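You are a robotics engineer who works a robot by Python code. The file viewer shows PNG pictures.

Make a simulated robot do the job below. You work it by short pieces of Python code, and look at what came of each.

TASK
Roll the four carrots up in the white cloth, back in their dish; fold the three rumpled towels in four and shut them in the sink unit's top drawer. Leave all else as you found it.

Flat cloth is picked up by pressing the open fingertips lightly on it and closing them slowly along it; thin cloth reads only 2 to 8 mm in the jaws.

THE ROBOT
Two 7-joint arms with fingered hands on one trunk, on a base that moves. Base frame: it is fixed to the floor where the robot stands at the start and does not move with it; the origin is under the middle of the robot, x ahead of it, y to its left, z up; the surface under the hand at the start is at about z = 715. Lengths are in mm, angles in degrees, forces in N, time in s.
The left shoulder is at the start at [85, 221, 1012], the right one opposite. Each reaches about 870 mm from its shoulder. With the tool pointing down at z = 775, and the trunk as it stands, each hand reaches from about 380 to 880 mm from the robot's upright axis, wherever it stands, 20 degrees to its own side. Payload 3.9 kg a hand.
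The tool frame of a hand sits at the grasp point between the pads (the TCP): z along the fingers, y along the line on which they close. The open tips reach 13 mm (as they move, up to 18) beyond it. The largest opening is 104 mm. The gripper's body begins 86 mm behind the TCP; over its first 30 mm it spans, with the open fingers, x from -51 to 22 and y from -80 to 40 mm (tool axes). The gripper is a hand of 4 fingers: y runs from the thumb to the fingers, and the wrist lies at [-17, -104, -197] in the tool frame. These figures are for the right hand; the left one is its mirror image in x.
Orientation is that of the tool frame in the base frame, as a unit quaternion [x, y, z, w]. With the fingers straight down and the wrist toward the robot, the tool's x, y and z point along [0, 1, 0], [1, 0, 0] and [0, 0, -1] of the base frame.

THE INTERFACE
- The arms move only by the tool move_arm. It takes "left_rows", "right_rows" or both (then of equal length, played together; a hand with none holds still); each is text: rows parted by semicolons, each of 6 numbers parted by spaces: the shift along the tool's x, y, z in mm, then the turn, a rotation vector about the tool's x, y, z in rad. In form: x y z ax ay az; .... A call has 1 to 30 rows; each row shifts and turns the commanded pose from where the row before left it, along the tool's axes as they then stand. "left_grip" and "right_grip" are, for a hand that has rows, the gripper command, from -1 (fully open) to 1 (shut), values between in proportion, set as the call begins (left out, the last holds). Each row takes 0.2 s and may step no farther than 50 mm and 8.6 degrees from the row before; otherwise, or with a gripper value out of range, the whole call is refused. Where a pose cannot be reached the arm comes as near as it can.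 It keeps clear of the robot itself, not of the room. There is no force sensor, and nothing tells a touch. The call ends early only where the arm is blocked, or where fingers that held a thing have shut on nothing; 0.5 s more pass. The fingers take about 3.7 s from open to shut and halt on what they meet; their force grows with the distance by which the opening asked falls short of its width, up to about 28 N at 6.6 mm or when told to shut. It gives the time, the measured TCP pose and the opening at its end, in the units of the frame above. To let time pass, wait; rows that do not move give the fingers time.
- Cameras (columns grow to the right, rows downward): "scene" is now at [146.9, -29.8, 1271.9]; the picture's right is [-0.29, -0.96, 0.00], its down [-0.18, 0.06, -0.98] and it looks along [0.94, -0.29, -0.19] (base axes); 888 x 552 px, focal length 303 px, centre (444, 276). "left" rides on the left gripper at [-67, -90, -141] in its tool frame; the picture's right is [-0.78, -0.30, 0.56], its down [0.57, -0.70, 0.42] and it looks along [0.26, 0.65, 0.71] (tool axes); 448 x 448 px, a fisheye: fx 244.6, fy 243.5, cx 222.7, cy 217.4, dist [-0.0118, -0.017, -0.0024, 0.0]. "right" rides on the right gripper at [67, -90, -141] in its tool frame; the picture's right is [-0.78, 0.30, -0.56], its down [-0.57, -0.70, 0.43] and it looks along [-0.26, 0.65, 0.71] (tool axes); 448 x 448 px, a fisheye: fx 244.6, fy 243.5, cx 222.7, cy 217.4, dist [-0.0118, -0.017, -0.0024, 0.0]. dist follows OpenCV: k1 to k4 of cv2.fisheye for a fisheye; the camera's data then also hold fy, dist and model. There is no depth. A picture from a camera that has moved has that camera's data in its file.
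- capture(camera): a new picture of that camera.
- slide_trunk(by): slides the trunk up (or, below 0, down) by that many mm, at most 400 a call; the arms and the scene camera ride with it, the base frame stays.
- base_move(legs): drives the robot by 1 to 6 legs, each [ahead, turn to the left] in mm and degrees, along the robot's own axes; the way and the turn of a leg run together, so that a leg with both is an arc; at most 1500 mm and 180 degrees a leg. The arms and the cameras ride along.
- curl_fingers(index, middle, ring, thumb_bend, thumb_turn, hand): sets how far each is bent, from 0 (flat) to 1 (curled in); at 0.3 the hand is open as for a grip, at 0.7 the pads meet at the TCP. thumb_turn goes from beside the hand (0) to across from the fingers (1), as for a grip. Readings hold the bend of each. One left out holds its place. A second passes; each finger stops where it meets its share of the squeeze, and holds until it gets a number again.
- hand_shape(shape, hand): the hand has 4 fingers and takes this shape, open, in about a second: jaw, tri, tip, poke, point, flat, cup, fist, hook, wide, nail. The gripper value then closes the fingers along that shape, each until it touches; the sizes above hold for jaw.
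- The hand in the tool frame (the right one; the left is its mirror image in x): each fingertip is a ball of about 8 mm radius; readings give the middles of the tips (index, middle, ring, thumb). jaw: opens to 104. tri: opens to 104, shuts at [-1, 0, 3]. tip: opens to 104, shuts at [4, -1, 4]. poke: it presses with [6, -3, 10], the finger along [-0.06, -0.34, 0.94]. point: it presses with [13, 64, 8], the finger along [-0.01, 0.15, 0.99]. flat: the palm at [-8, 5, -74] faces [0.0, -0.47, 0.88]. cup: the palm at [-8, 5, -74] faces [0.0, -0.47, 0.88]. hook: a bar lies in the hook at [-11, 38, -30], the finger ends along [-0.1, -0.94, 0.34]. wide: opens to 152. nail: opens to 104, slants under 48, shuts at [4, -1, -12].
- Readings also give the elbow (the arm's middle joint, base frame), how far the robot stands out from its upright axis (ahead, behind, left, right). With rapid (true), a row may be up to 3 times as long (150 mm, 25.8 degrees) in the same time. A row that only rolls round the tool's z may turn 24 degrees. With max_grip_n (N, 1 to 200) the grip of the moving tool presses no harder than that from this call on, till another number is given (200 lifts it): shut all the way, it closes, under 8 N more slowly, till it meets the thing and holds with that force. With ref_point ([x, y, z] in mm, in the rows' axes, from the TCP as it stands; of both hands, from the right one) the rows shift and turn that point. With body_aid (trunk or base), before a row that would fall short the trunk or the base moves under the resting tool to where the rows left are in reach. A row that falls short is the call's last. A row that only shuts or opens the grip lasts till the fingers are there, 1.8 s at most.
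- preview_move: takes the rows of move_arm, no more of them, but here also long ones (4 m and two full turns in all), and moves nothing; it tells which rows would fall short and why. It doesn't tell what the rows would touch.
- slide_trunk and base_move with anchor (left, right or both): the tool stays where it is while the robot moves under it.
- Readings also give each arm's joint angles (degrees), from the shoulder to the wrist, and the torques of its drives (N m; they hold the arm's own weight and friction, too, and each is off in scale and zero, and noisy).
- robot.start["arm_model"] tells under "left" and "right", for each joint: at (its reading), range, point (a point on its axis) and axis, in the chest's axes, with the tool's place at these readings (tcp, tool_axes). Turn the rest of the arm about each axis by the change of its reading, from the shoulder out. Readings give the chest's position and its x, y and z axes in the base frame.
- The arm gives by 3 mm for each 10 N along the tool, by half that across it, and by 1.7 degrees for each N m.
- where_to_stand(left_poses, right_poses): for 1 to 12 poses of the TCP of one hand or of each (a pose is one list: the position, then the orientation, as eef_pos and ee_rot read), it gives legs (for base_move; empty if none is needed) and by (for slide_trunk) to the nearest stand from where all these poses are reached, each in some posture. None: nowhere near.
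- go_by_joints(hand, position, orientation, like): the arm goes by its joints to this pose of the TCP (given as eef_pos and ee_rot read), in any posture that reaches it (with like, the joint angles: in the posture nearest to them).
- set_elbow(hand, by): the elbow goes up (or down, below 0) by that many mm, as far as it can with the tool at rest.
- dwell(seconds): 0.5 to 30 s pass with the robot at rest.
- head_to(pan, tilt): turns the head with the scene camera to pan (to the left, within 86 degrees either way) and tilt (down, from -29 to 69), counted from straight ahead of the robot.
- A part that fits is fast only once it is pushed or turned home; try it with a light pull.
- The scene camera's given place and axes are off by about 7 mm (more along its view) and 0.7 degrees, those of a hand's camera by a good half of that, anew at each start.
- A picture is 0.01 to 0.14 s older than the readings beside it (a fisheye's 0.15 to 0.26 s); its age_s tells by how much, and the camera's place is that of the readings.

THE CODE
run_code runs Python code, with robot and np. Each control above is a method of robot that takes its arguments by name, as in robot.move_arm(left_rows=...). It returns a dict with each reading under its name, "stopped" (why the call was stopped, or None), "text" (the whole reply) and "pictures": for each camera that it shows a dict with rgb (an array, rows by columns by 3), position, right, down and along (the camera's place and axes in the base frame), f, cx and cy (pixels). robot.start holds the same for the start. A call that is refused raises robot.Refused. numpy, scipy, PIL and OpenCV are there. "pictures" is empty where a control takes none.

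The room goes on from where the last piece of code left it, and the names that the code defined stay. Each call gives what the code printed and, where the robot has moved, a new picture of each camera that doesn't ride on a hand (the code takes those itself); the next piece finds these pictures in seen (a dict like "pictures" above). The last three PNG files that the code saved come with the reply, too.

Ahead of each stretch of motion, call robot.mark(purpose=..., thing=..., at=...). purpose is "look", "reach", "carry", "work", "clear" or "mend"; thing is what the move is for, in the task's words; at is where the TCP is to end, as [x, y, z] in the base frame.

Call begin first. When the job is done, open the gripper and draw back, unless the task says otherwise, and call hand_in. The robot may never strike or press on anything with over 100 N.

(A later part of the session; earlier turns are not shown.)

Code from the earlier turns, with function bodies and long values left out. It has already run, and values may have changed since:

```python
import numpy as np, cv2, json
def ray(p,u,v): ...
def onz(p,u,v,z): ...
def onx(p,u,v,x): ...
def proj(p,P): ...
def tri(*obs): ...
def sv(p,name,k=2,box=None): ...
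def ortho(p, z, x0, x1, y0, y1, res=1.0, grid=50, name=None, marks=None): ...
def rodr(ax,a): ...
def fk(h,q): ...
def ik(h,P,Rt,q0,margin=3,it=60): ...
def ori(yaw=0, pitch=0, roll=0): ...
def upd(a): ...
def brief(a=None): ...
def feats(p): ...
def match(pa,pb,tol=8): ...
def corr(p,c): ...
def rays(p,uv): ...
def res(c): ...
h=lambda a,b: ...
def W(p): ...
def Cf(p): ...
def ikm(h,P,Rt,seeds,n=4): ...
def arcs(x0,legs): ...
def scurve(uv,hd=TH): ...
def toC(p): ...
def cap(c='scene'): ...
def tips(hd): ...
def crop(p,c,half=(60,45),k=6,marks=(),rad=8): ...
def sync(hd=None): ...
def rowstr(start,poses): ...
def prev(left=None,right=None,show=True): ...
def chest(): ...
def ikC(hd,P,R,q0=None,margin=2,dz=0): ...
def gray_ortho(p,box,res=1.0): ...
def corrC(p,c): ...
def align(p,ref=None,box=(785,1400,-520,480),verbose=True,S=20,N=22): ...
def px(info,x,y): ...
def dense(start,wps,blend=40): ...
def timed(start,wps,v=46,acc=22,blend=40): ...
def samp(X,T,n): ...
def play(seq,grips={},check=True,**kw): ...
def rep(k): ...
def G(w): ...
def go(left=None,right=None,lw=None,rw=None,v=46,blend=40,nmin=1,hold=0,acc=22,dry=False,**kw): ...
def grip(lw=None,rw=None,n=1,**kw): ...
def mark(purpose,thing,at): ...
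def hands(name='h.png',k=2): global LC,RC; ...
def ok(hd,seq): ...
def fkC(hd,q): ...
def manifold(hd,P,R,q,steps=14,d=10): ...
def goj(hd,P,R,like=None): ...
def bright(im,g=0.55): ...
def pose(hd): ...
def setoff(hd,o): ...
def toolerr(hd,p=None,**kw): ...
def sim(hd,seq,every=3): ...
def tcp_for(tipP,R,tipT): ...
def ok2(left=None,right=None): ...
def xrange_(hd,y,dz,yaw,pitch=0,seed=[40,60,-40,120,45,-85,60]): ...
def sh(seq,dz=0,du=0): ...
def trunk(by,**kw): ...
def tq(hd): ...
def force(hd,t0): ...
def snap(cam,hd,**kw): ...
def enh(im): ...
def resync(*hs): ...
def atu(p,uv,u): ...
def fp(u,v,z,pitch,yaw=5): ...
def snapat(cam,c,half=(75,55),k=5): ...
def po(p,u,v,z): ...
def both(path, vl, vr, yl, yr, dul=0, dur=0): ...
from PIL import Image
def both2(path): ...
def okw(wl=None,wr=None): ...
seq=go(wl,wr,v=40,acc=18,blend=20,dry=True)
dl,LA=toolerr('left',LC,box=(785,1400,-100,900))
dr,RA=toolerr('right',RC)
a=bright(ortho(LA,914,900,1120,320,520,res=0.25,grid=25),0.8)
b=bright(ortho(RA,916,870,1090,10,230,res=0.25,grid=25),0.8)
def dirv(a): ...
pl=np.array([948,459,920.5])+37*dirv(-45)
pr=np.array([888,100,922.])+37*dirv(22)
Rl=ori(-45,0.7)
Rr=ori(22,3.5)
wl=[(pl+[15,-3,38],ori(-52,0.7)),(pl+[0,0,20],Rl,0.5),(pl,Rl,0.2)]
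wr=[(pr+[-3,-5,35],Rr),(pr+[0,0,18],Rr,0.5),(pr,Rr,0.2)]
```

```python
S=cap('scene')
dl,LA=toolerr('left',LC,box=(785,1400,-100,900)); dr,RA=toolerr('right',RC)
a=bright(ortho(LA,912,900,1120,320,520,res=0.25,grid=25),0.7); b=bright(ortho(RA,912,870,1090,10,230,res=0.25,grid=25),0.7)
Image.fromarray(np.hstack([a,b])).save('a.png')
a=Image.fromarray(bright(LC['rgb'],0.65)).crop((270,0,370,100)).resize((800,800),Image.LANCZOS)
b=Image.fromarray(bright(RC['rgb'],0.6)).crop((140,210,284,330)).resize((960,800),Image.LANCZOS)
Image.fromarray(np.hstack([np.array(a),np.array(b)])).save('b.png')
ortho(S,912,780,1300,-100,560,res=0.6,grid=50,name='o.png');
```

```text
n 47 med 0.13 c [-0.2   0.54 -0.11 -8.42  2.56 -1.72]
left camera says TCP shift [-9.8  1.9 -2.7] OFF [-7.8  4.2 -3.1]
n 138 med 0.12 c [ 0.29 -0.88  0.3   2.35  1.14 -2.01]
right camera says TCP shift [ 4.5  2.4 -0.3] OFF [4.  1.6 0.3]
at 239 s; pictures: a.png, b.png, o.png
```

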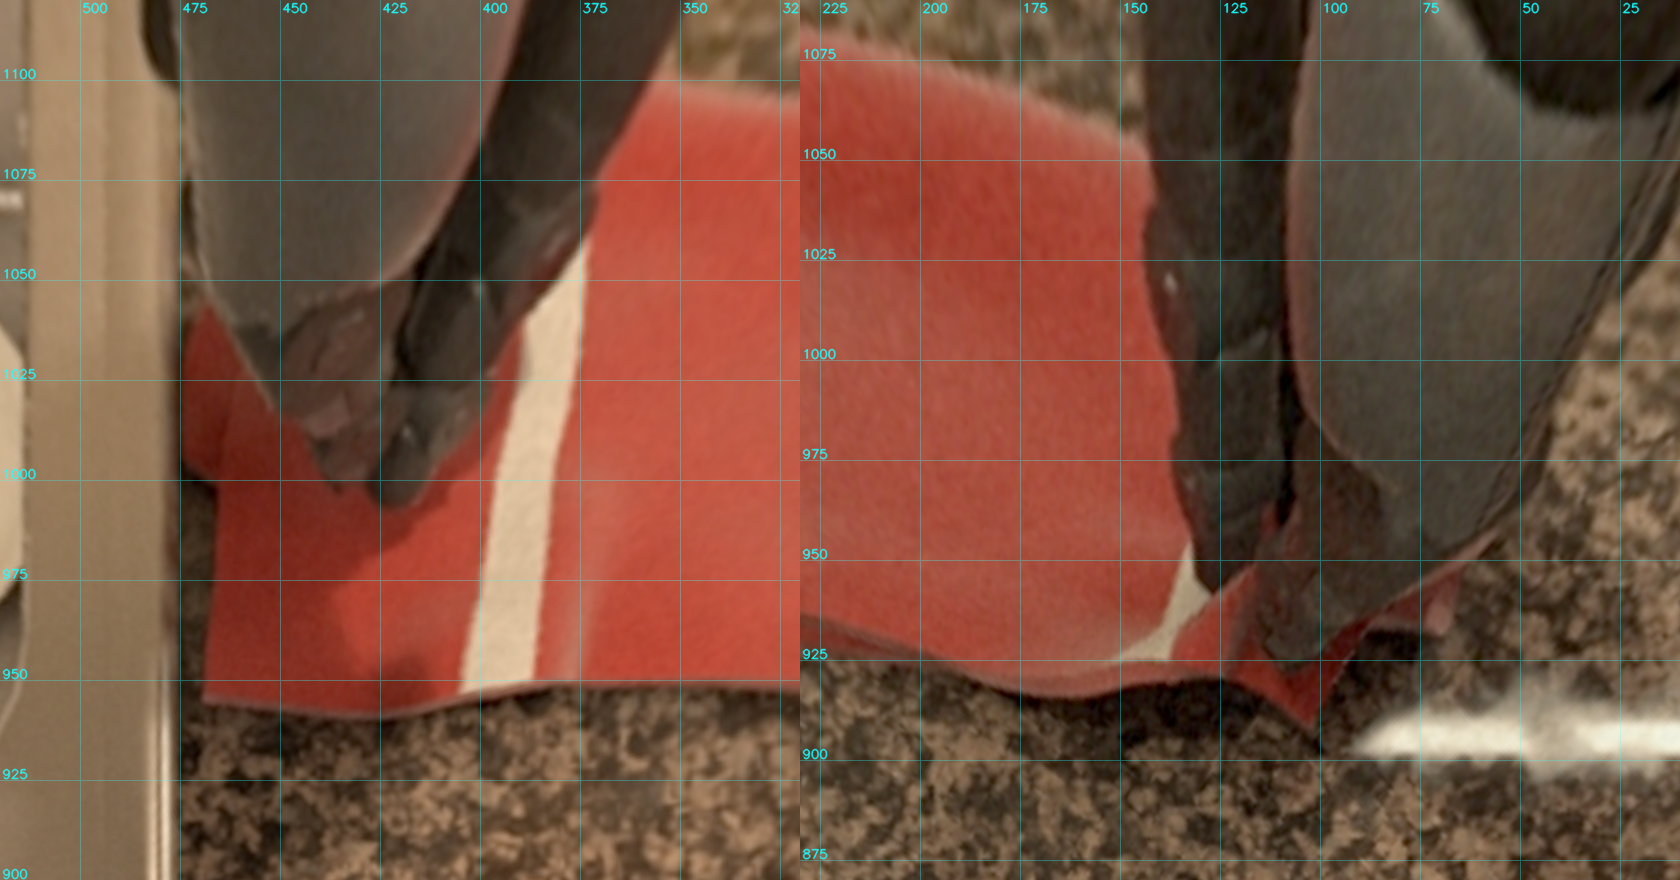

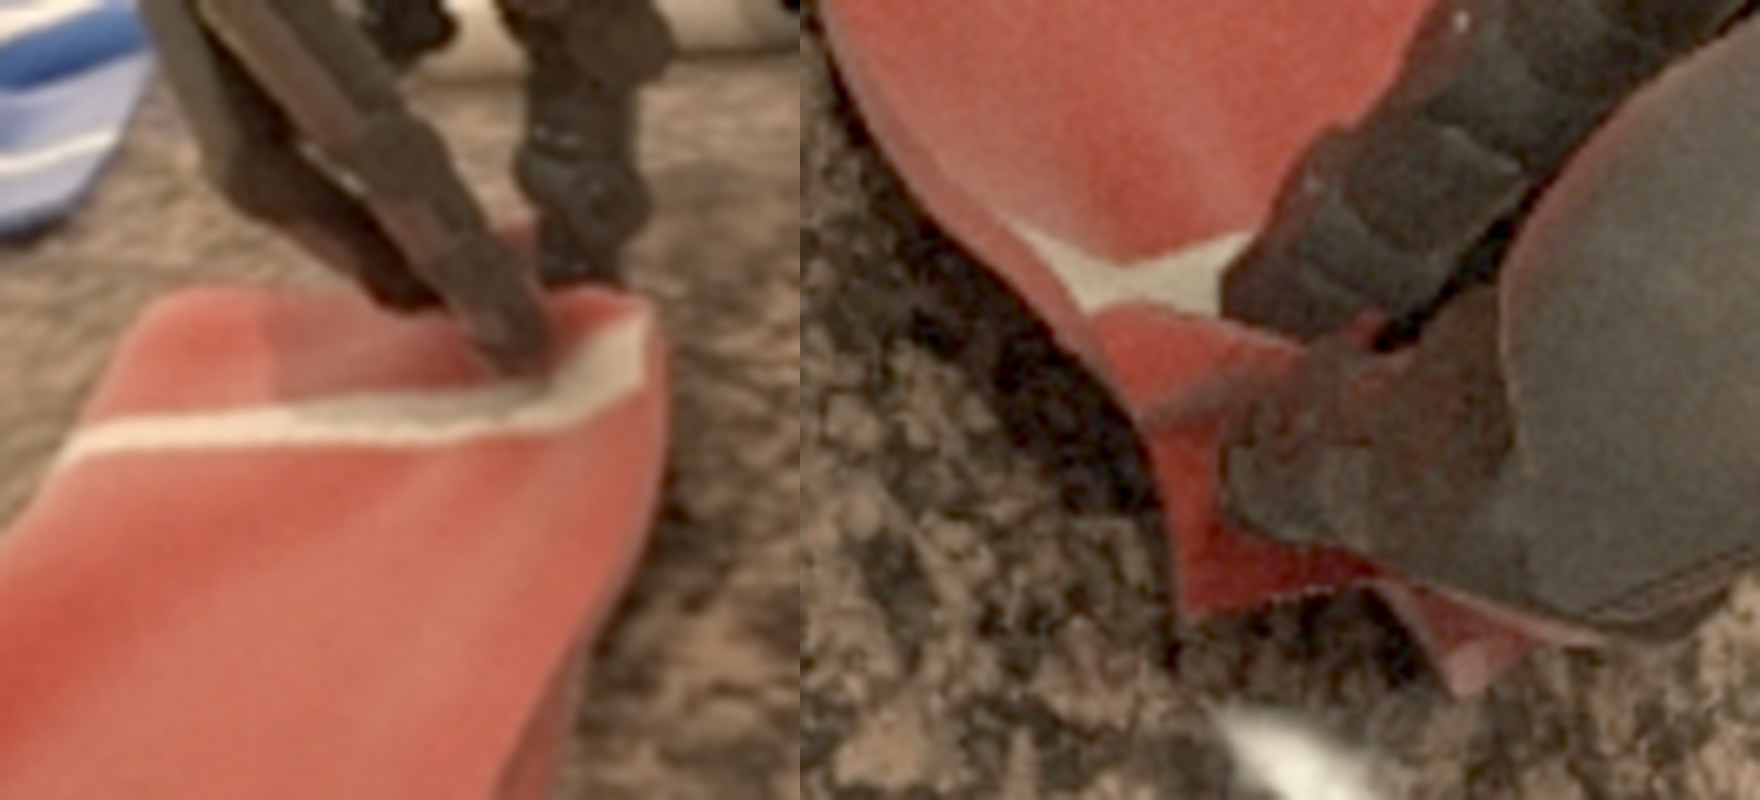

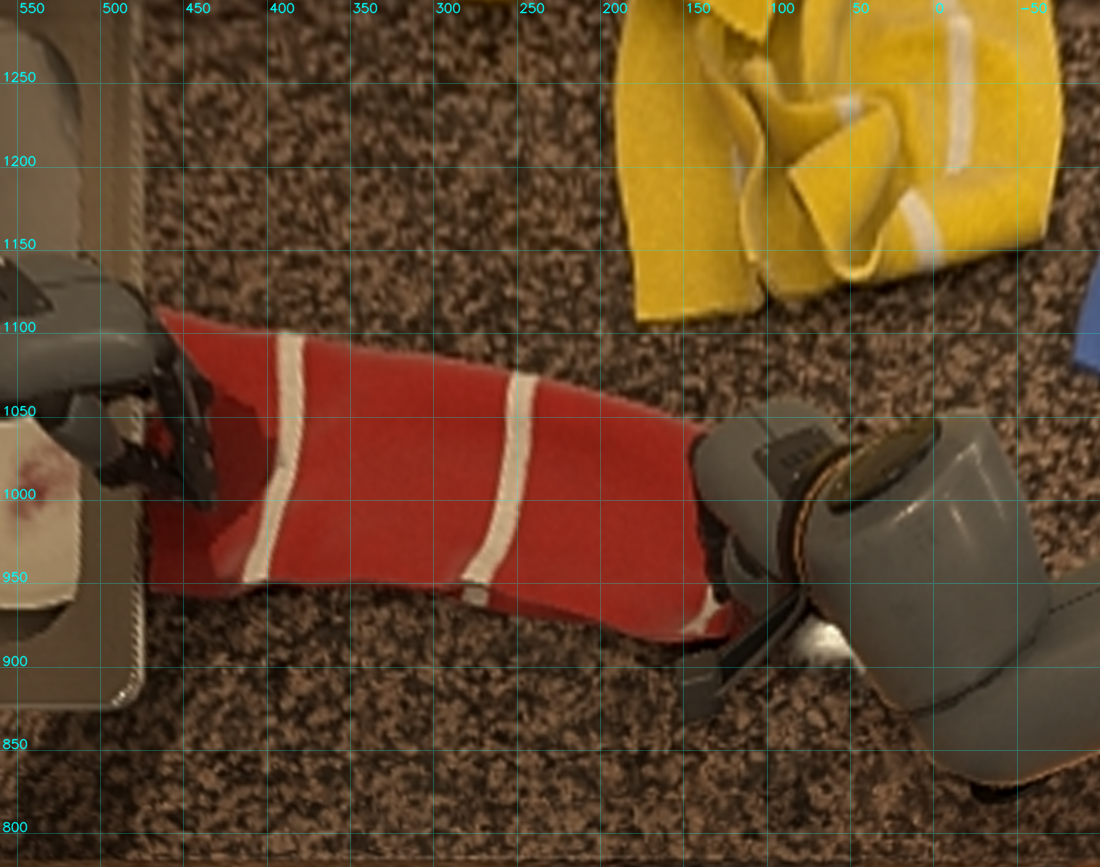

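```python
setoff('left',(-9,3,-2.9))
Rl=ori(-70,0.4); pl=np.array([957,459,921.3])+31.5*dirv(-70); print(pl)
go([(pl+[0,0,17],Rl)],lw=47,nmin=6,v=20)
go([(pl,Rl,0.25)],v=24,acc=10)
hands('h.png',2)
```

```text
[967.77363451 429.39968245 921.3       ]
left at [968.2 430.5 938.1] err [ 0.4  1.1 -0.2] [-0.  -0.1  0.1] w 47.5 q [14, 54, -14, 103, 84, -74, -50] t 240.8
left at [968.  428.7 924.7] err [ 0.2 -0.7  3.4] [-0.3 -0.4  0.1] w 47.3 q [13, 53, -14, 101, 84, -72, -51] t 241.9
at 242 s; pictures: scene, h.png
```

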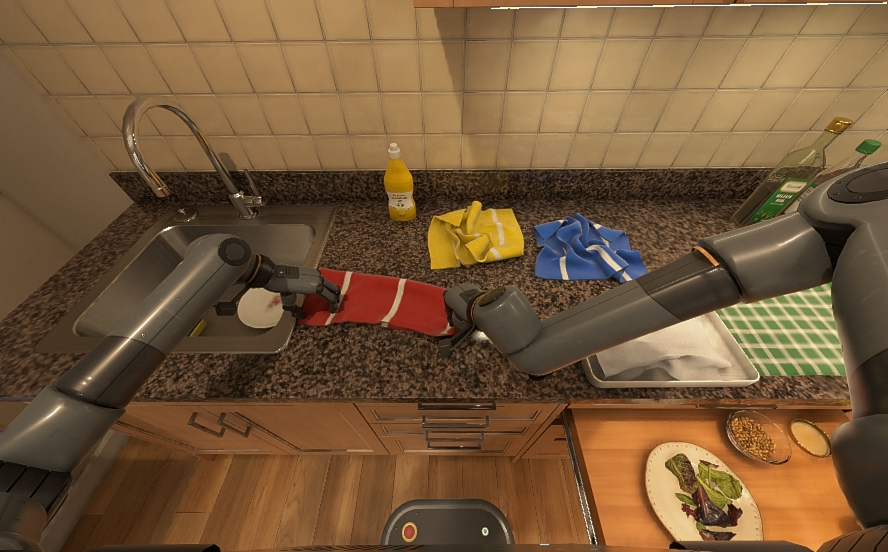

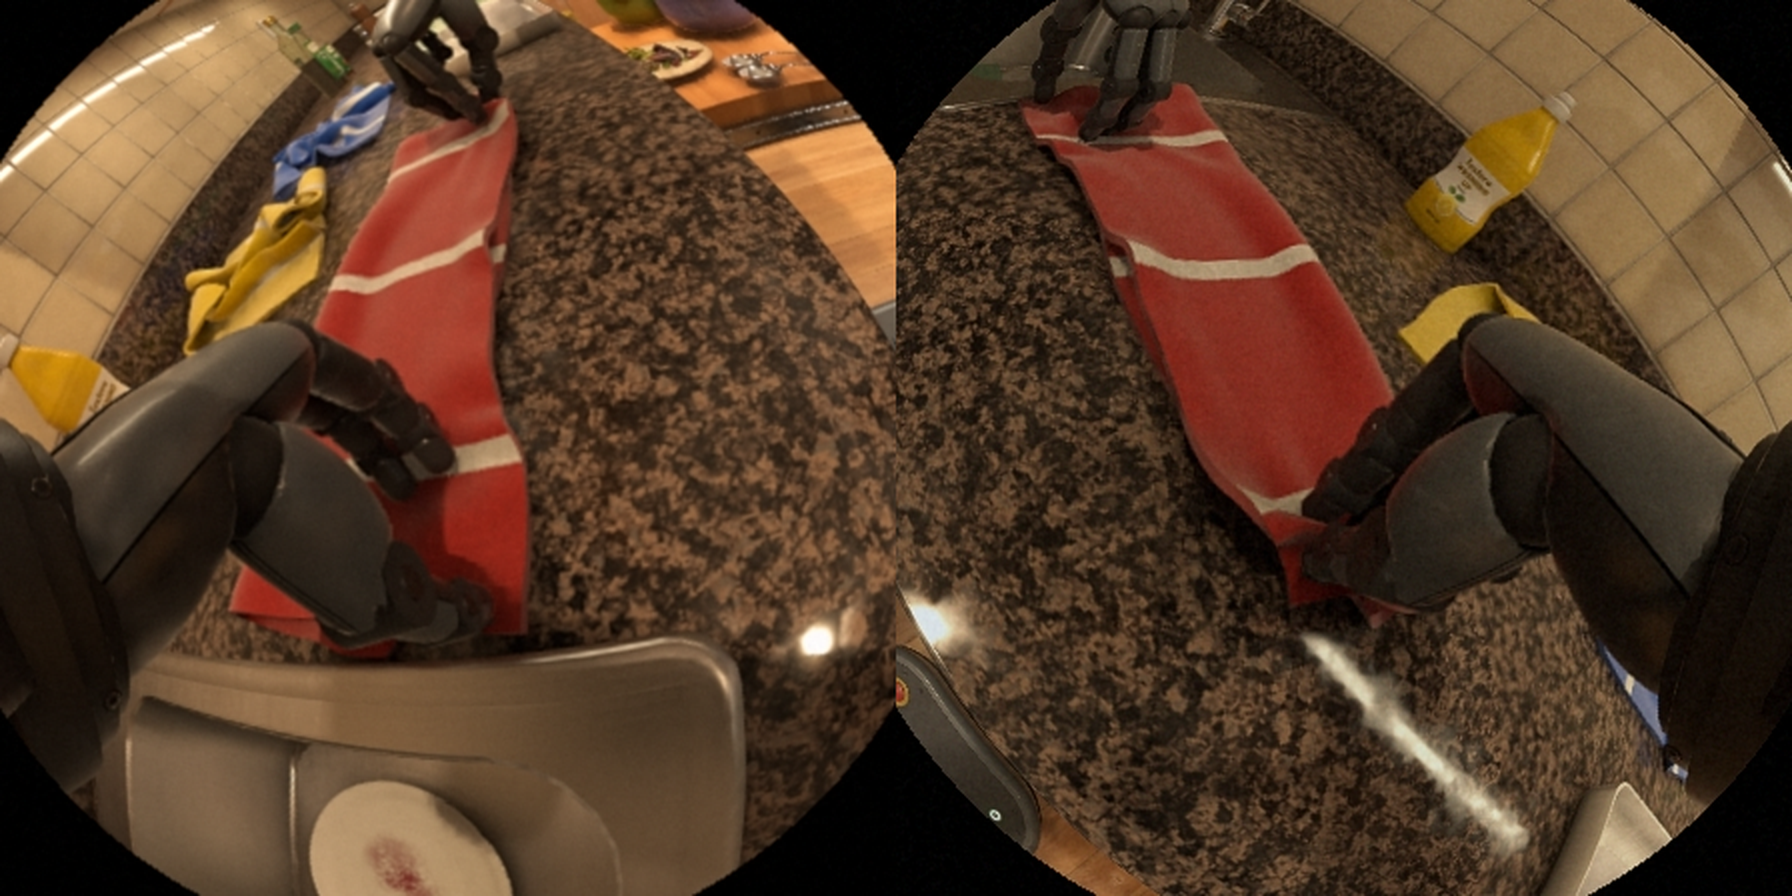

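```python
grip(lw=0,n=10,max_grip_n=7)
hands('h0.png',2)
go([(pl+[8,0,24],Rl)],v=9,acc=6,lw=0,max_grip_n=200)
hands('h.png',2)
```

```text
left at [968.7 427.7 924.9] err [ 0.9 -1.7  3.6] [-0.4 -0.4  0.1] w 3.1 q [13, 53, -15, 101, 84, -72, -51] t 246.4
left at [976.  429.9 945.1] err [ 0.2  0.5 -0.2] [-0.2 -0.1  0.2] w 1.4 q [15, 54, -14, 102, 85, -74, -50] t 247.5
at 248 s; pictures: scene, h0.png, h.png
```

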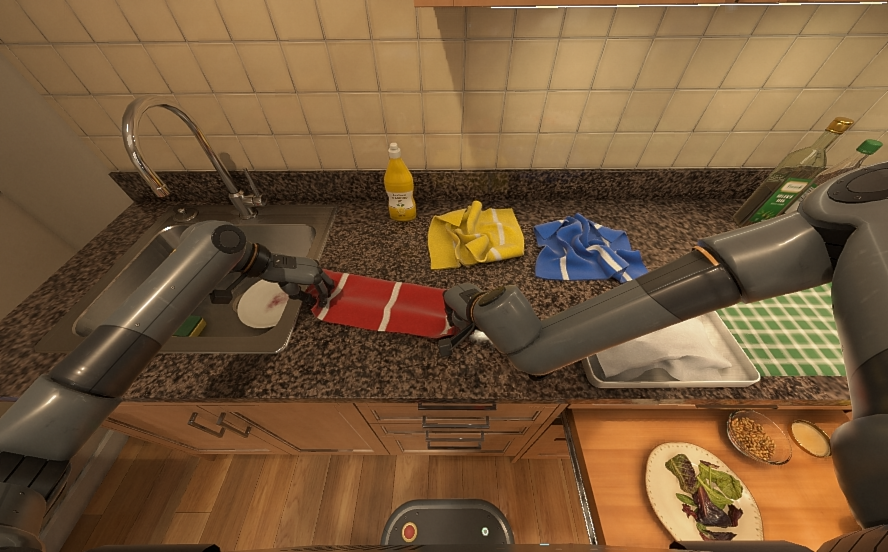

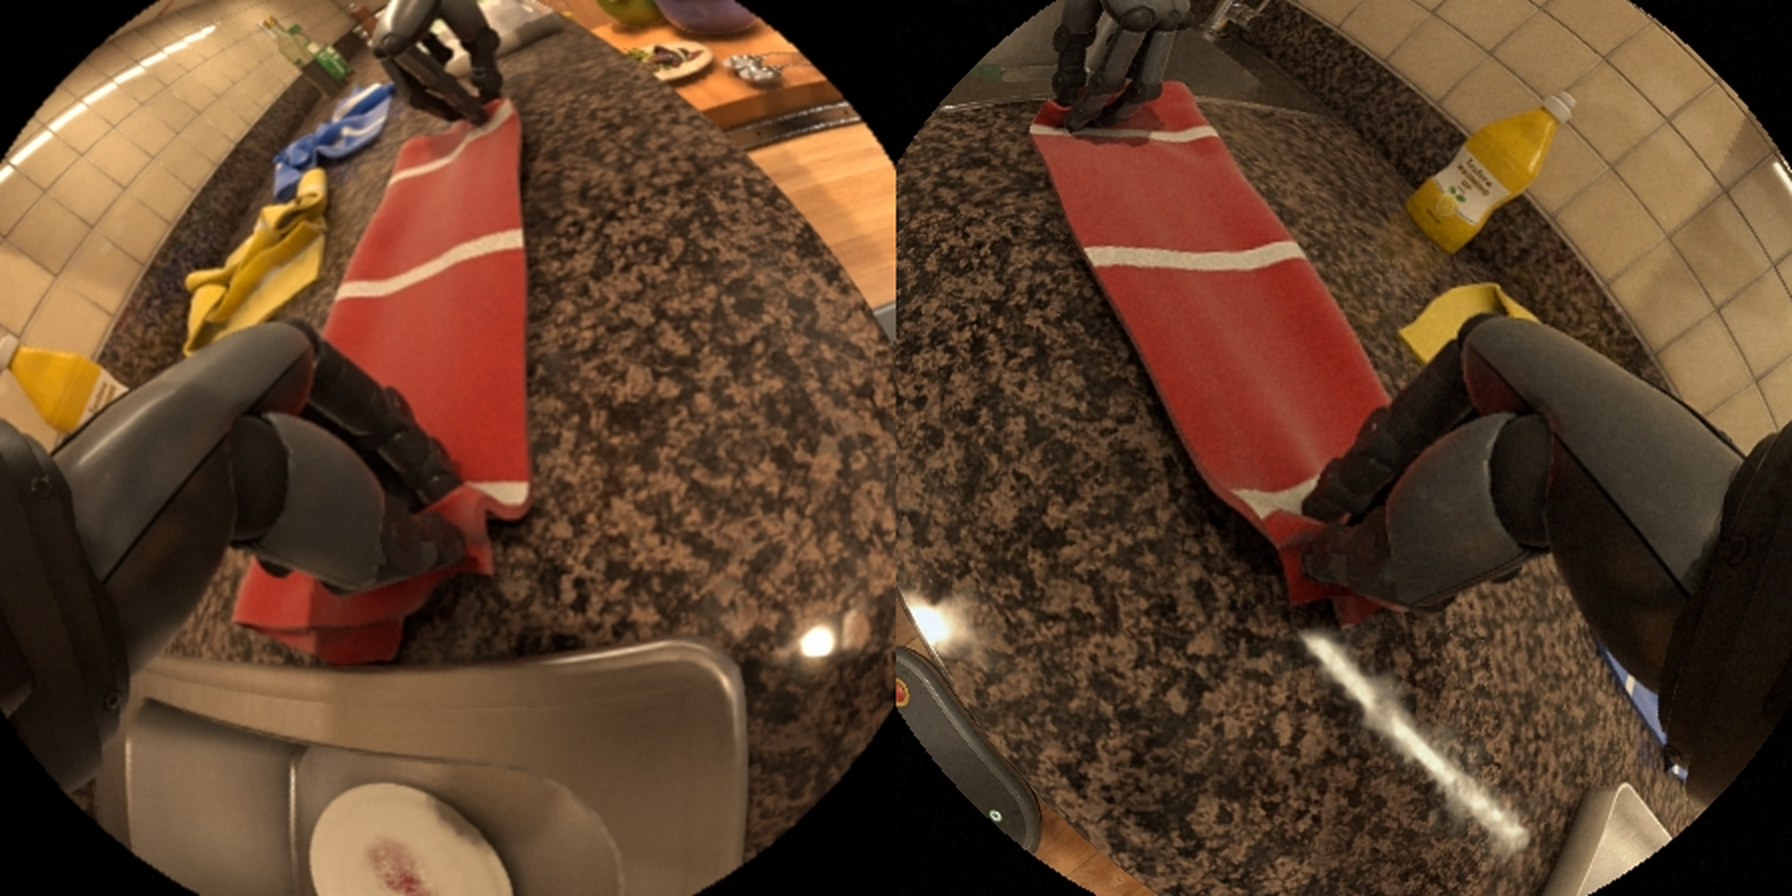

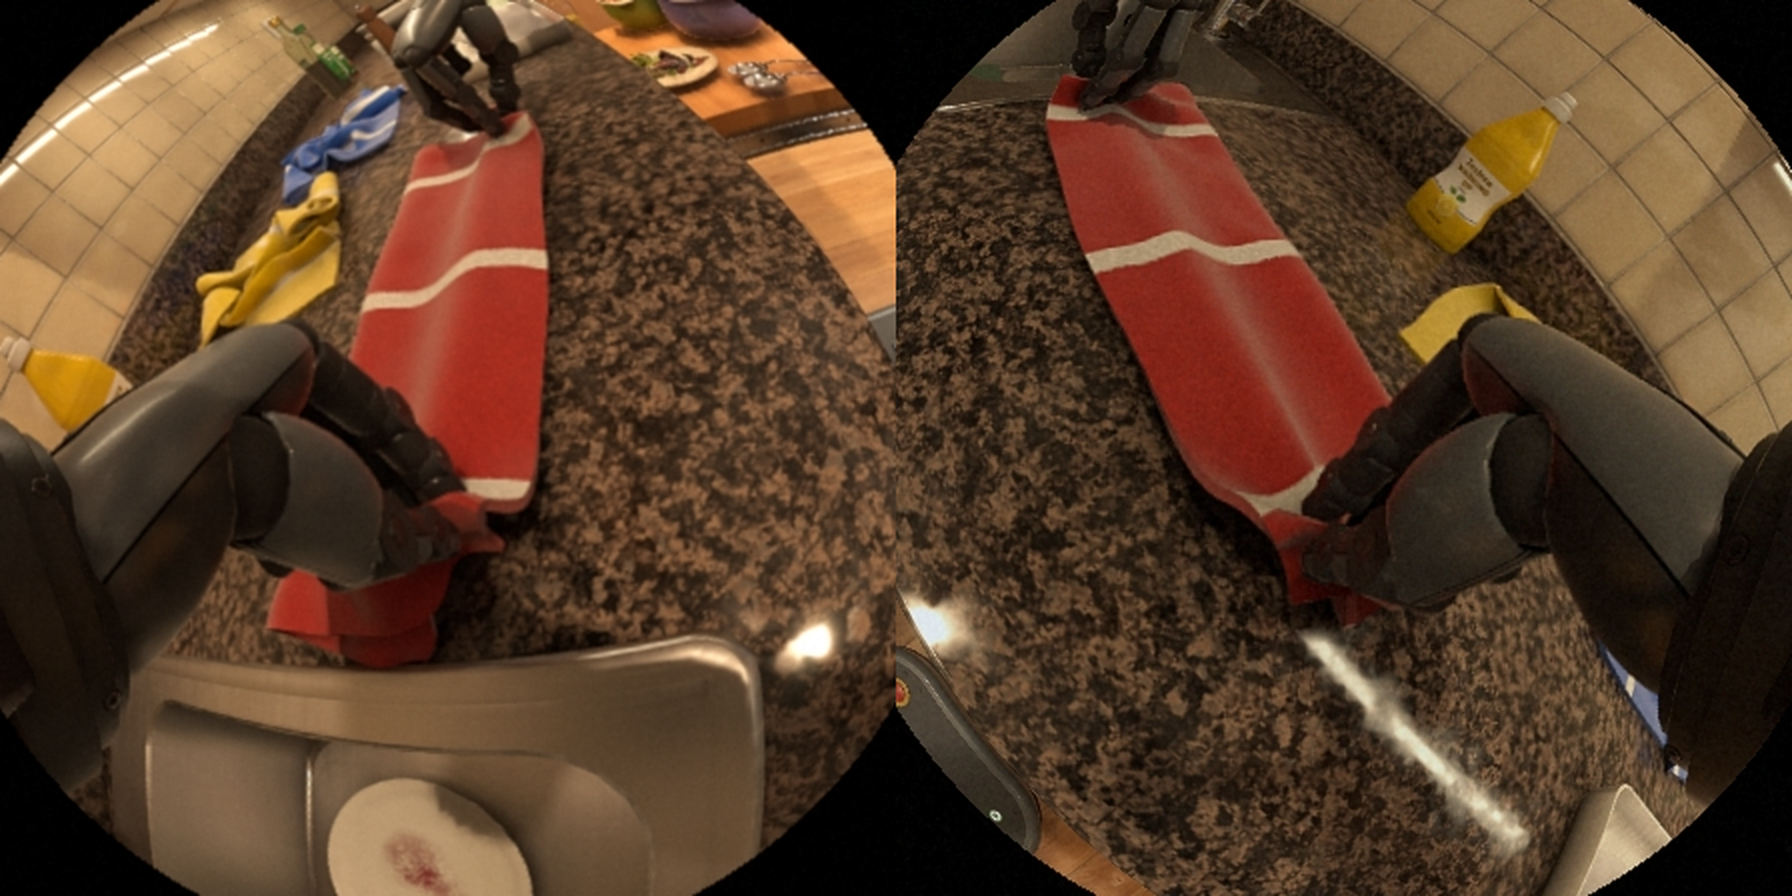

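```python
go([([1010,426,985],ori(-72,0)),([1062,422,1003],ori(-76,0))],[([950,114,978],ori(20,3)),([985,115,992],ori(15,3))],v=20,acc=10,blend=30)
S=cap('scene'); hands('h.png',2)
ortho(S,911,780,1300,-100,560,res=0.6,grid=50,name='o.png');
dl,LA=toolerr('left',LC,box=(785,1400,-100,900)); dr,RA=toolerr('right',RC)
a=bright(ortho(LA,911,880,1130,250,500,res=0.3,grid=25),0.7); b=bright(ortho(RA,911,880,1130,10,260,res=0.3,grid=25),0.7)
Image.fromarray(np.hstack([a,b])).save('a.png')
```

```text
left at [1062.   422.3 1002.6] err [ 0.   0.3 -0.4] [ 0.1  0.1 -0.1] w 1.4 q [38, 48, -20, 80, 87, -84, -57] t 249.4
right at [985.6 116.1 992. ] err [0.6 1.1 0. ] [-0.  -0.   0.2] w 0.0 q [92, 55, -114, 123, 28, -52, 105] t 249.4
n 84 med 0.07 c [-0.36  0.55 -0.24 -6.65  5.36 -3.14]
left camera says TCP shift [-8.3  4.1 -3.5] OFF [-9.   3.  -2.9]
n 184 med 0.07 c [ 0.27 -0.9   0.37  1.96  0.9  -0.96]
right camera says TCP shift [4.3 2.3 0.6] OFF [4.  1.6 0.3]
at 250 s; pictures: scene, h.png, o.png, a.png
```

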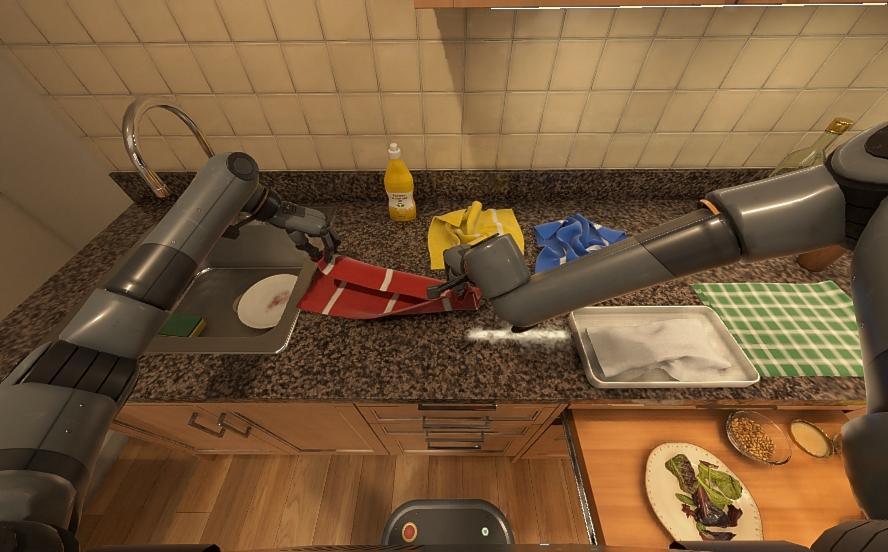

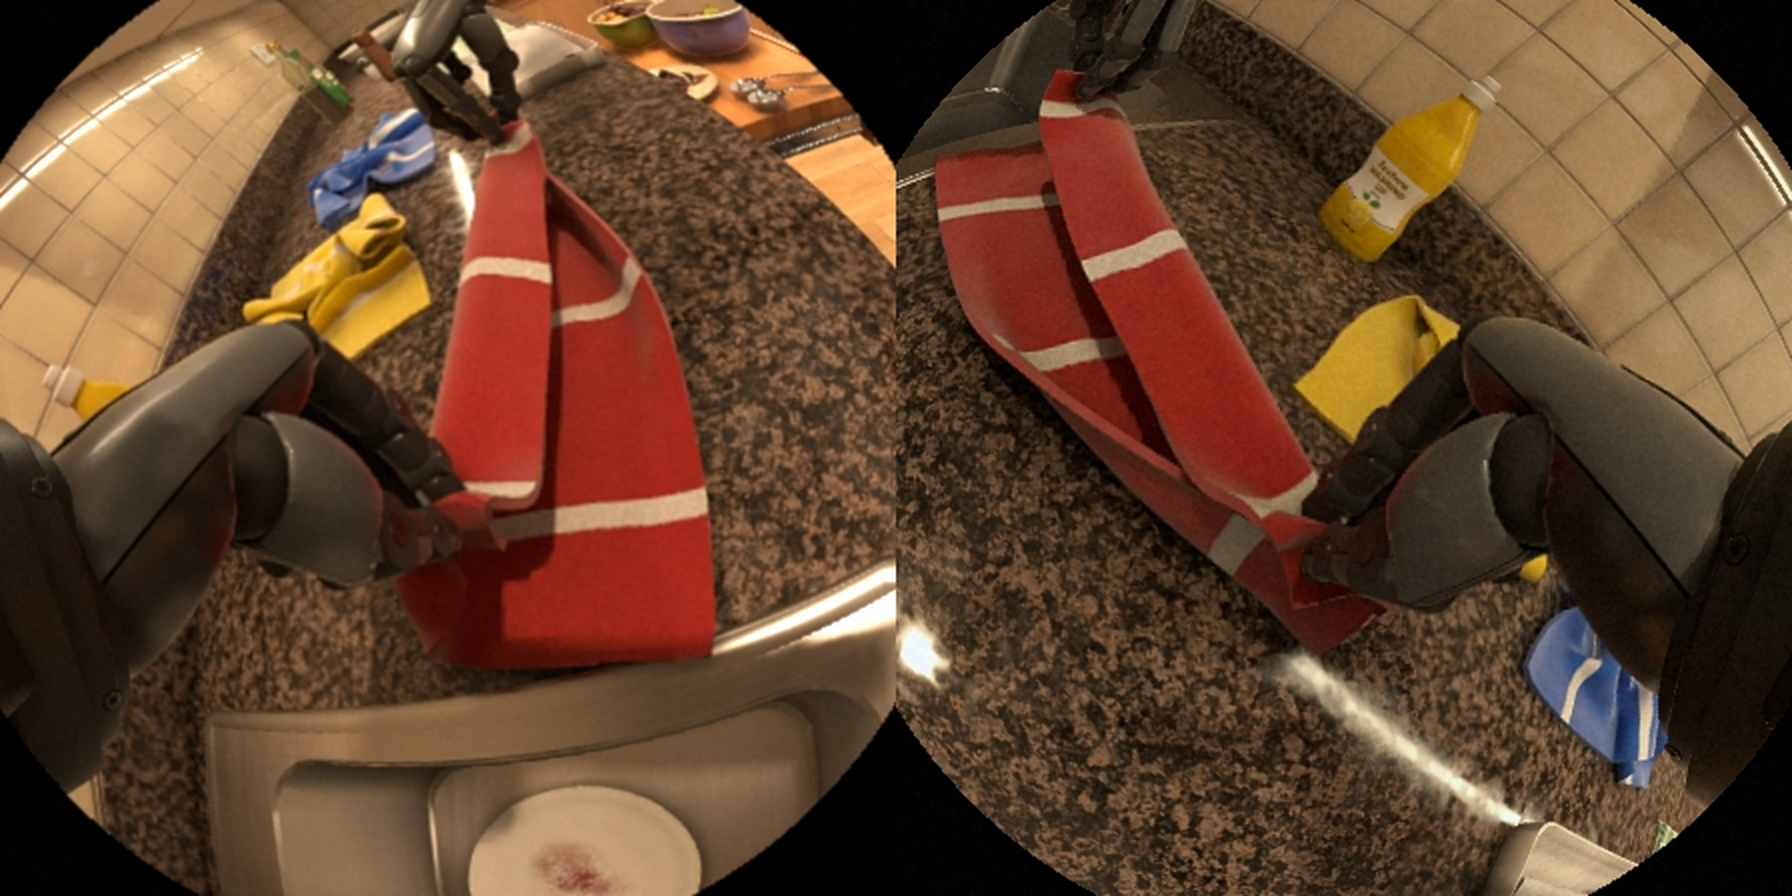

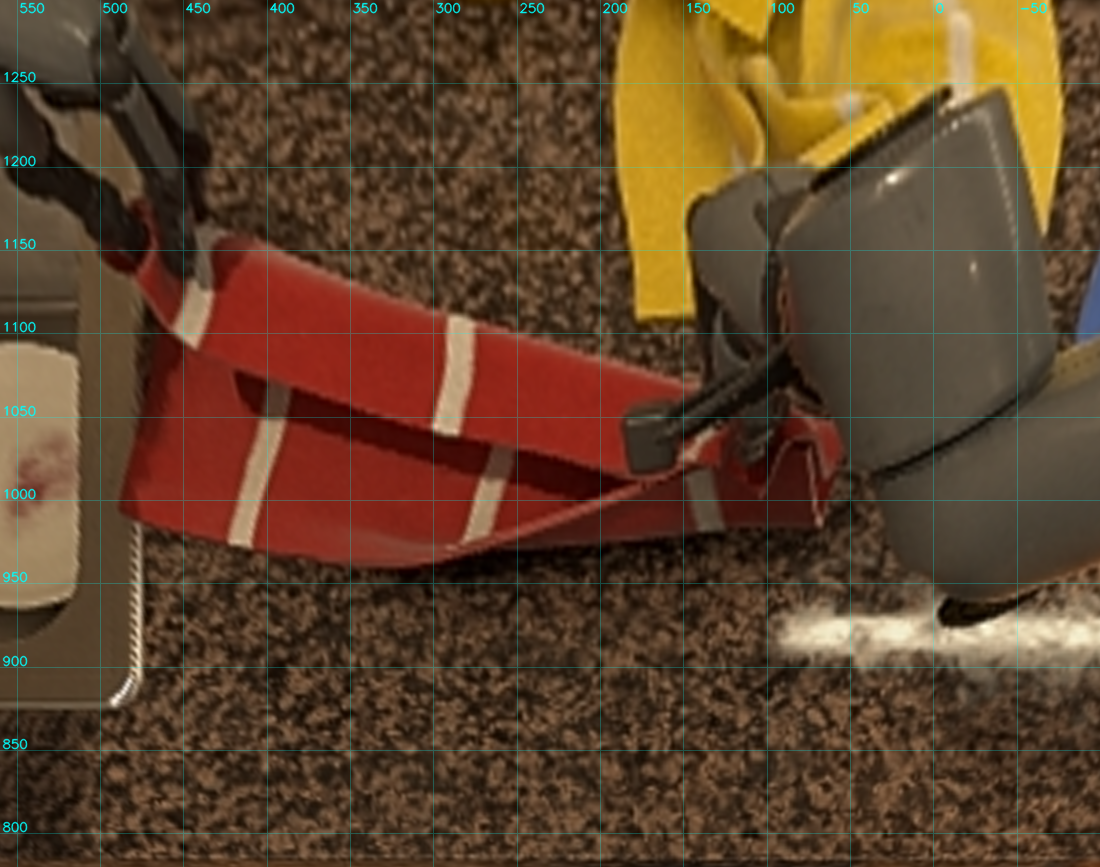

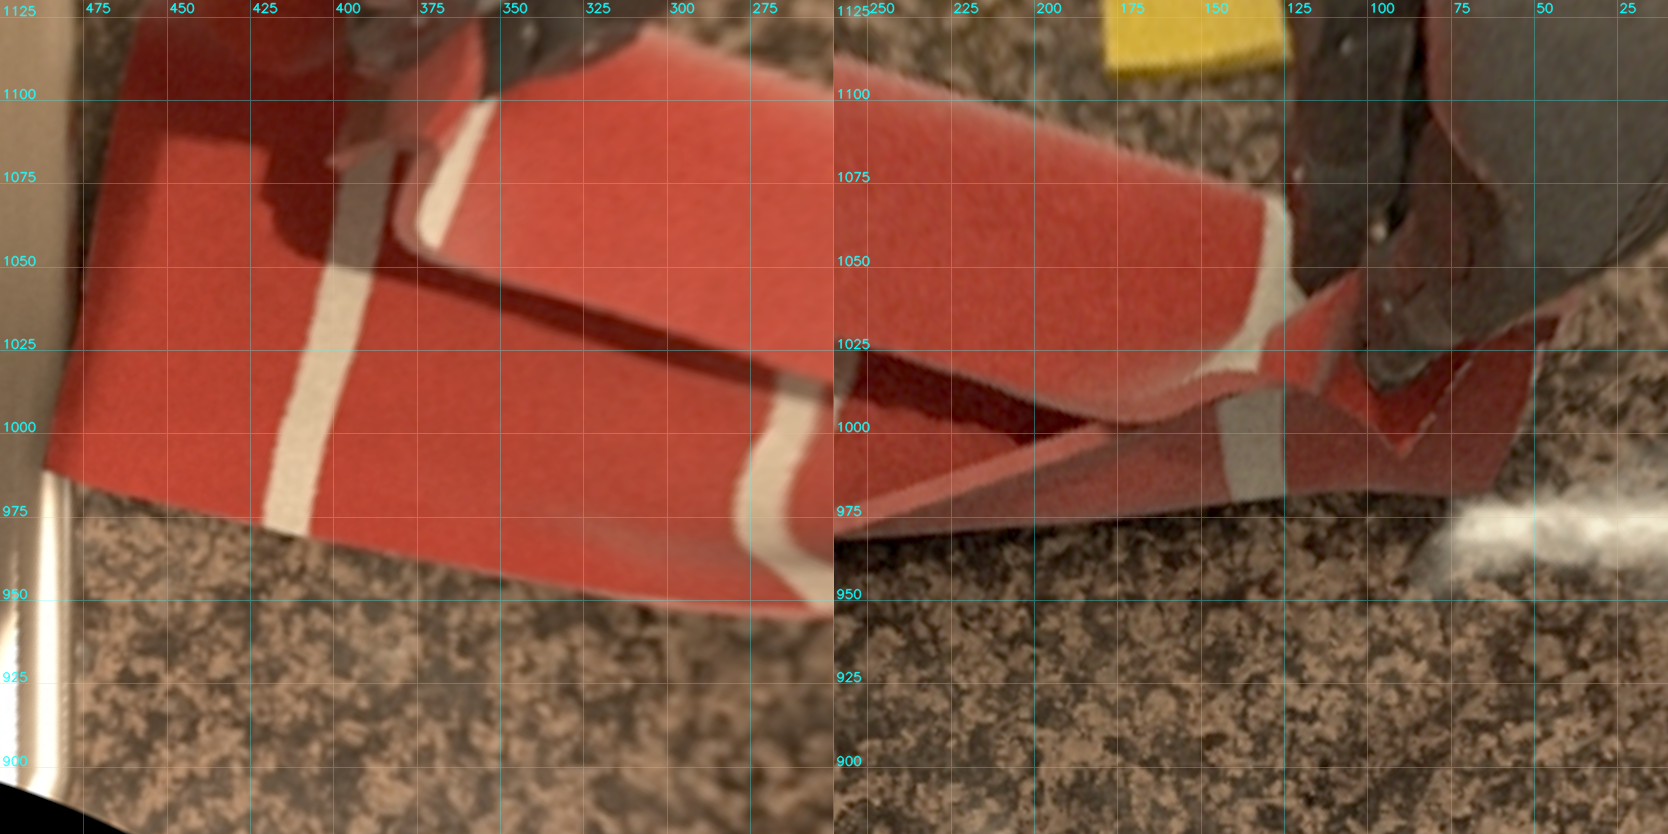

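```python
go([([1022,422,972],ori(-80,0)),([1008,422,948],ori(-80,0),0.5),([1008,422,933],ori(-80,0),0.4)],[([950,113,966],ori(20,3)),([936,112,946],ori(22,3),0.5),([936,112,932],ori(22,3),0.4)],v=20,acc=10,blend=20)
mark('clear','red towel',[1005,425,990])
grip(lw=50,rw=40,n=5)
go([([1006,424,955],ori(-80,0),0.6),([1000,440,1000],ori(-80,0))],[([933,110,955],ori(22,3),0.6),([950,70,1000],ori(50,2))],v=30,acc=14,blend=20)
S=cap('scene'); hands('h.png',2)
ortho(S,913,780,1300,-100,560,res=0.6,grid=50,name='o.png');
dl,LA=toolerr('left',LC,box=(785,1400,-100,900)); dr,RA=toolerr('right',RC)
a=bright(ortho(LA,914,900,1150,250,500,res=0.3,grid=25),0.7); b=bright(ortho(RA,914,850,1100,10,260,res=0.3,grid=25),0.7)
Image.fromarray(np.hstack([a,b])).save('a.png')
```

```text
left at [1007.7  421.9  931.9] err [-0.3 -0.1 -1.1] [0.  0.  0.1] w 1.3 q [26, 49, -20, 88, 86, -80, -62] t 252.2
right at [935.9 113.2 932.3] err [-0.1  1.2  0.3] [ 0.  -0.2  0. ] w 0.0 q [82, 54, -118, 124, 11, -51, 108] t 252.2
left at [1007.9  421.9  932. ] err [-0.1 -0.1 -1. ] [0.  0.  0.1] w 50.5 q [26, 49, -20, 88, 86, -80, -62] t 254.2
right at [936.2 112.3 932.1] err [0.2 0.3 0.1] [ 0.  -0.2  0.1] w 40.2 q [82, 54, -118, 124, 11, -51, 108] t 254.2
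left at [1000.   440.9  999.5] err [-0.   0.9 -0.5] [0.  0.  0.1] w 50.5 q [26, 54, -14, 94, 91, -86, -58] t 256.3
right at [ 950.1   70.1 1000. ] err [0.1 0.1 0. ] [-0.1 -0.4  0.1] w 40.2 q [101, 69, -129, 126, 22, -16, 78] t 256.3
n 80 med 0.06 c [-0.18  0.5  -0.31 -7.15  4.53 -2.42]
left camera says TCP shift [-8.8  3.6 -2.9] OFF [-9.   3.  -2.9]
n 164 med 0.12 c [ 0.31 -0.96  0.42  3.74  2.1  -1.95]
right camera says TCP shift [5.8 3.7 0.1] OFF [4.  1.6 0.3]
at 256 s; pictures: scene, h.png, o.png, a.png
```

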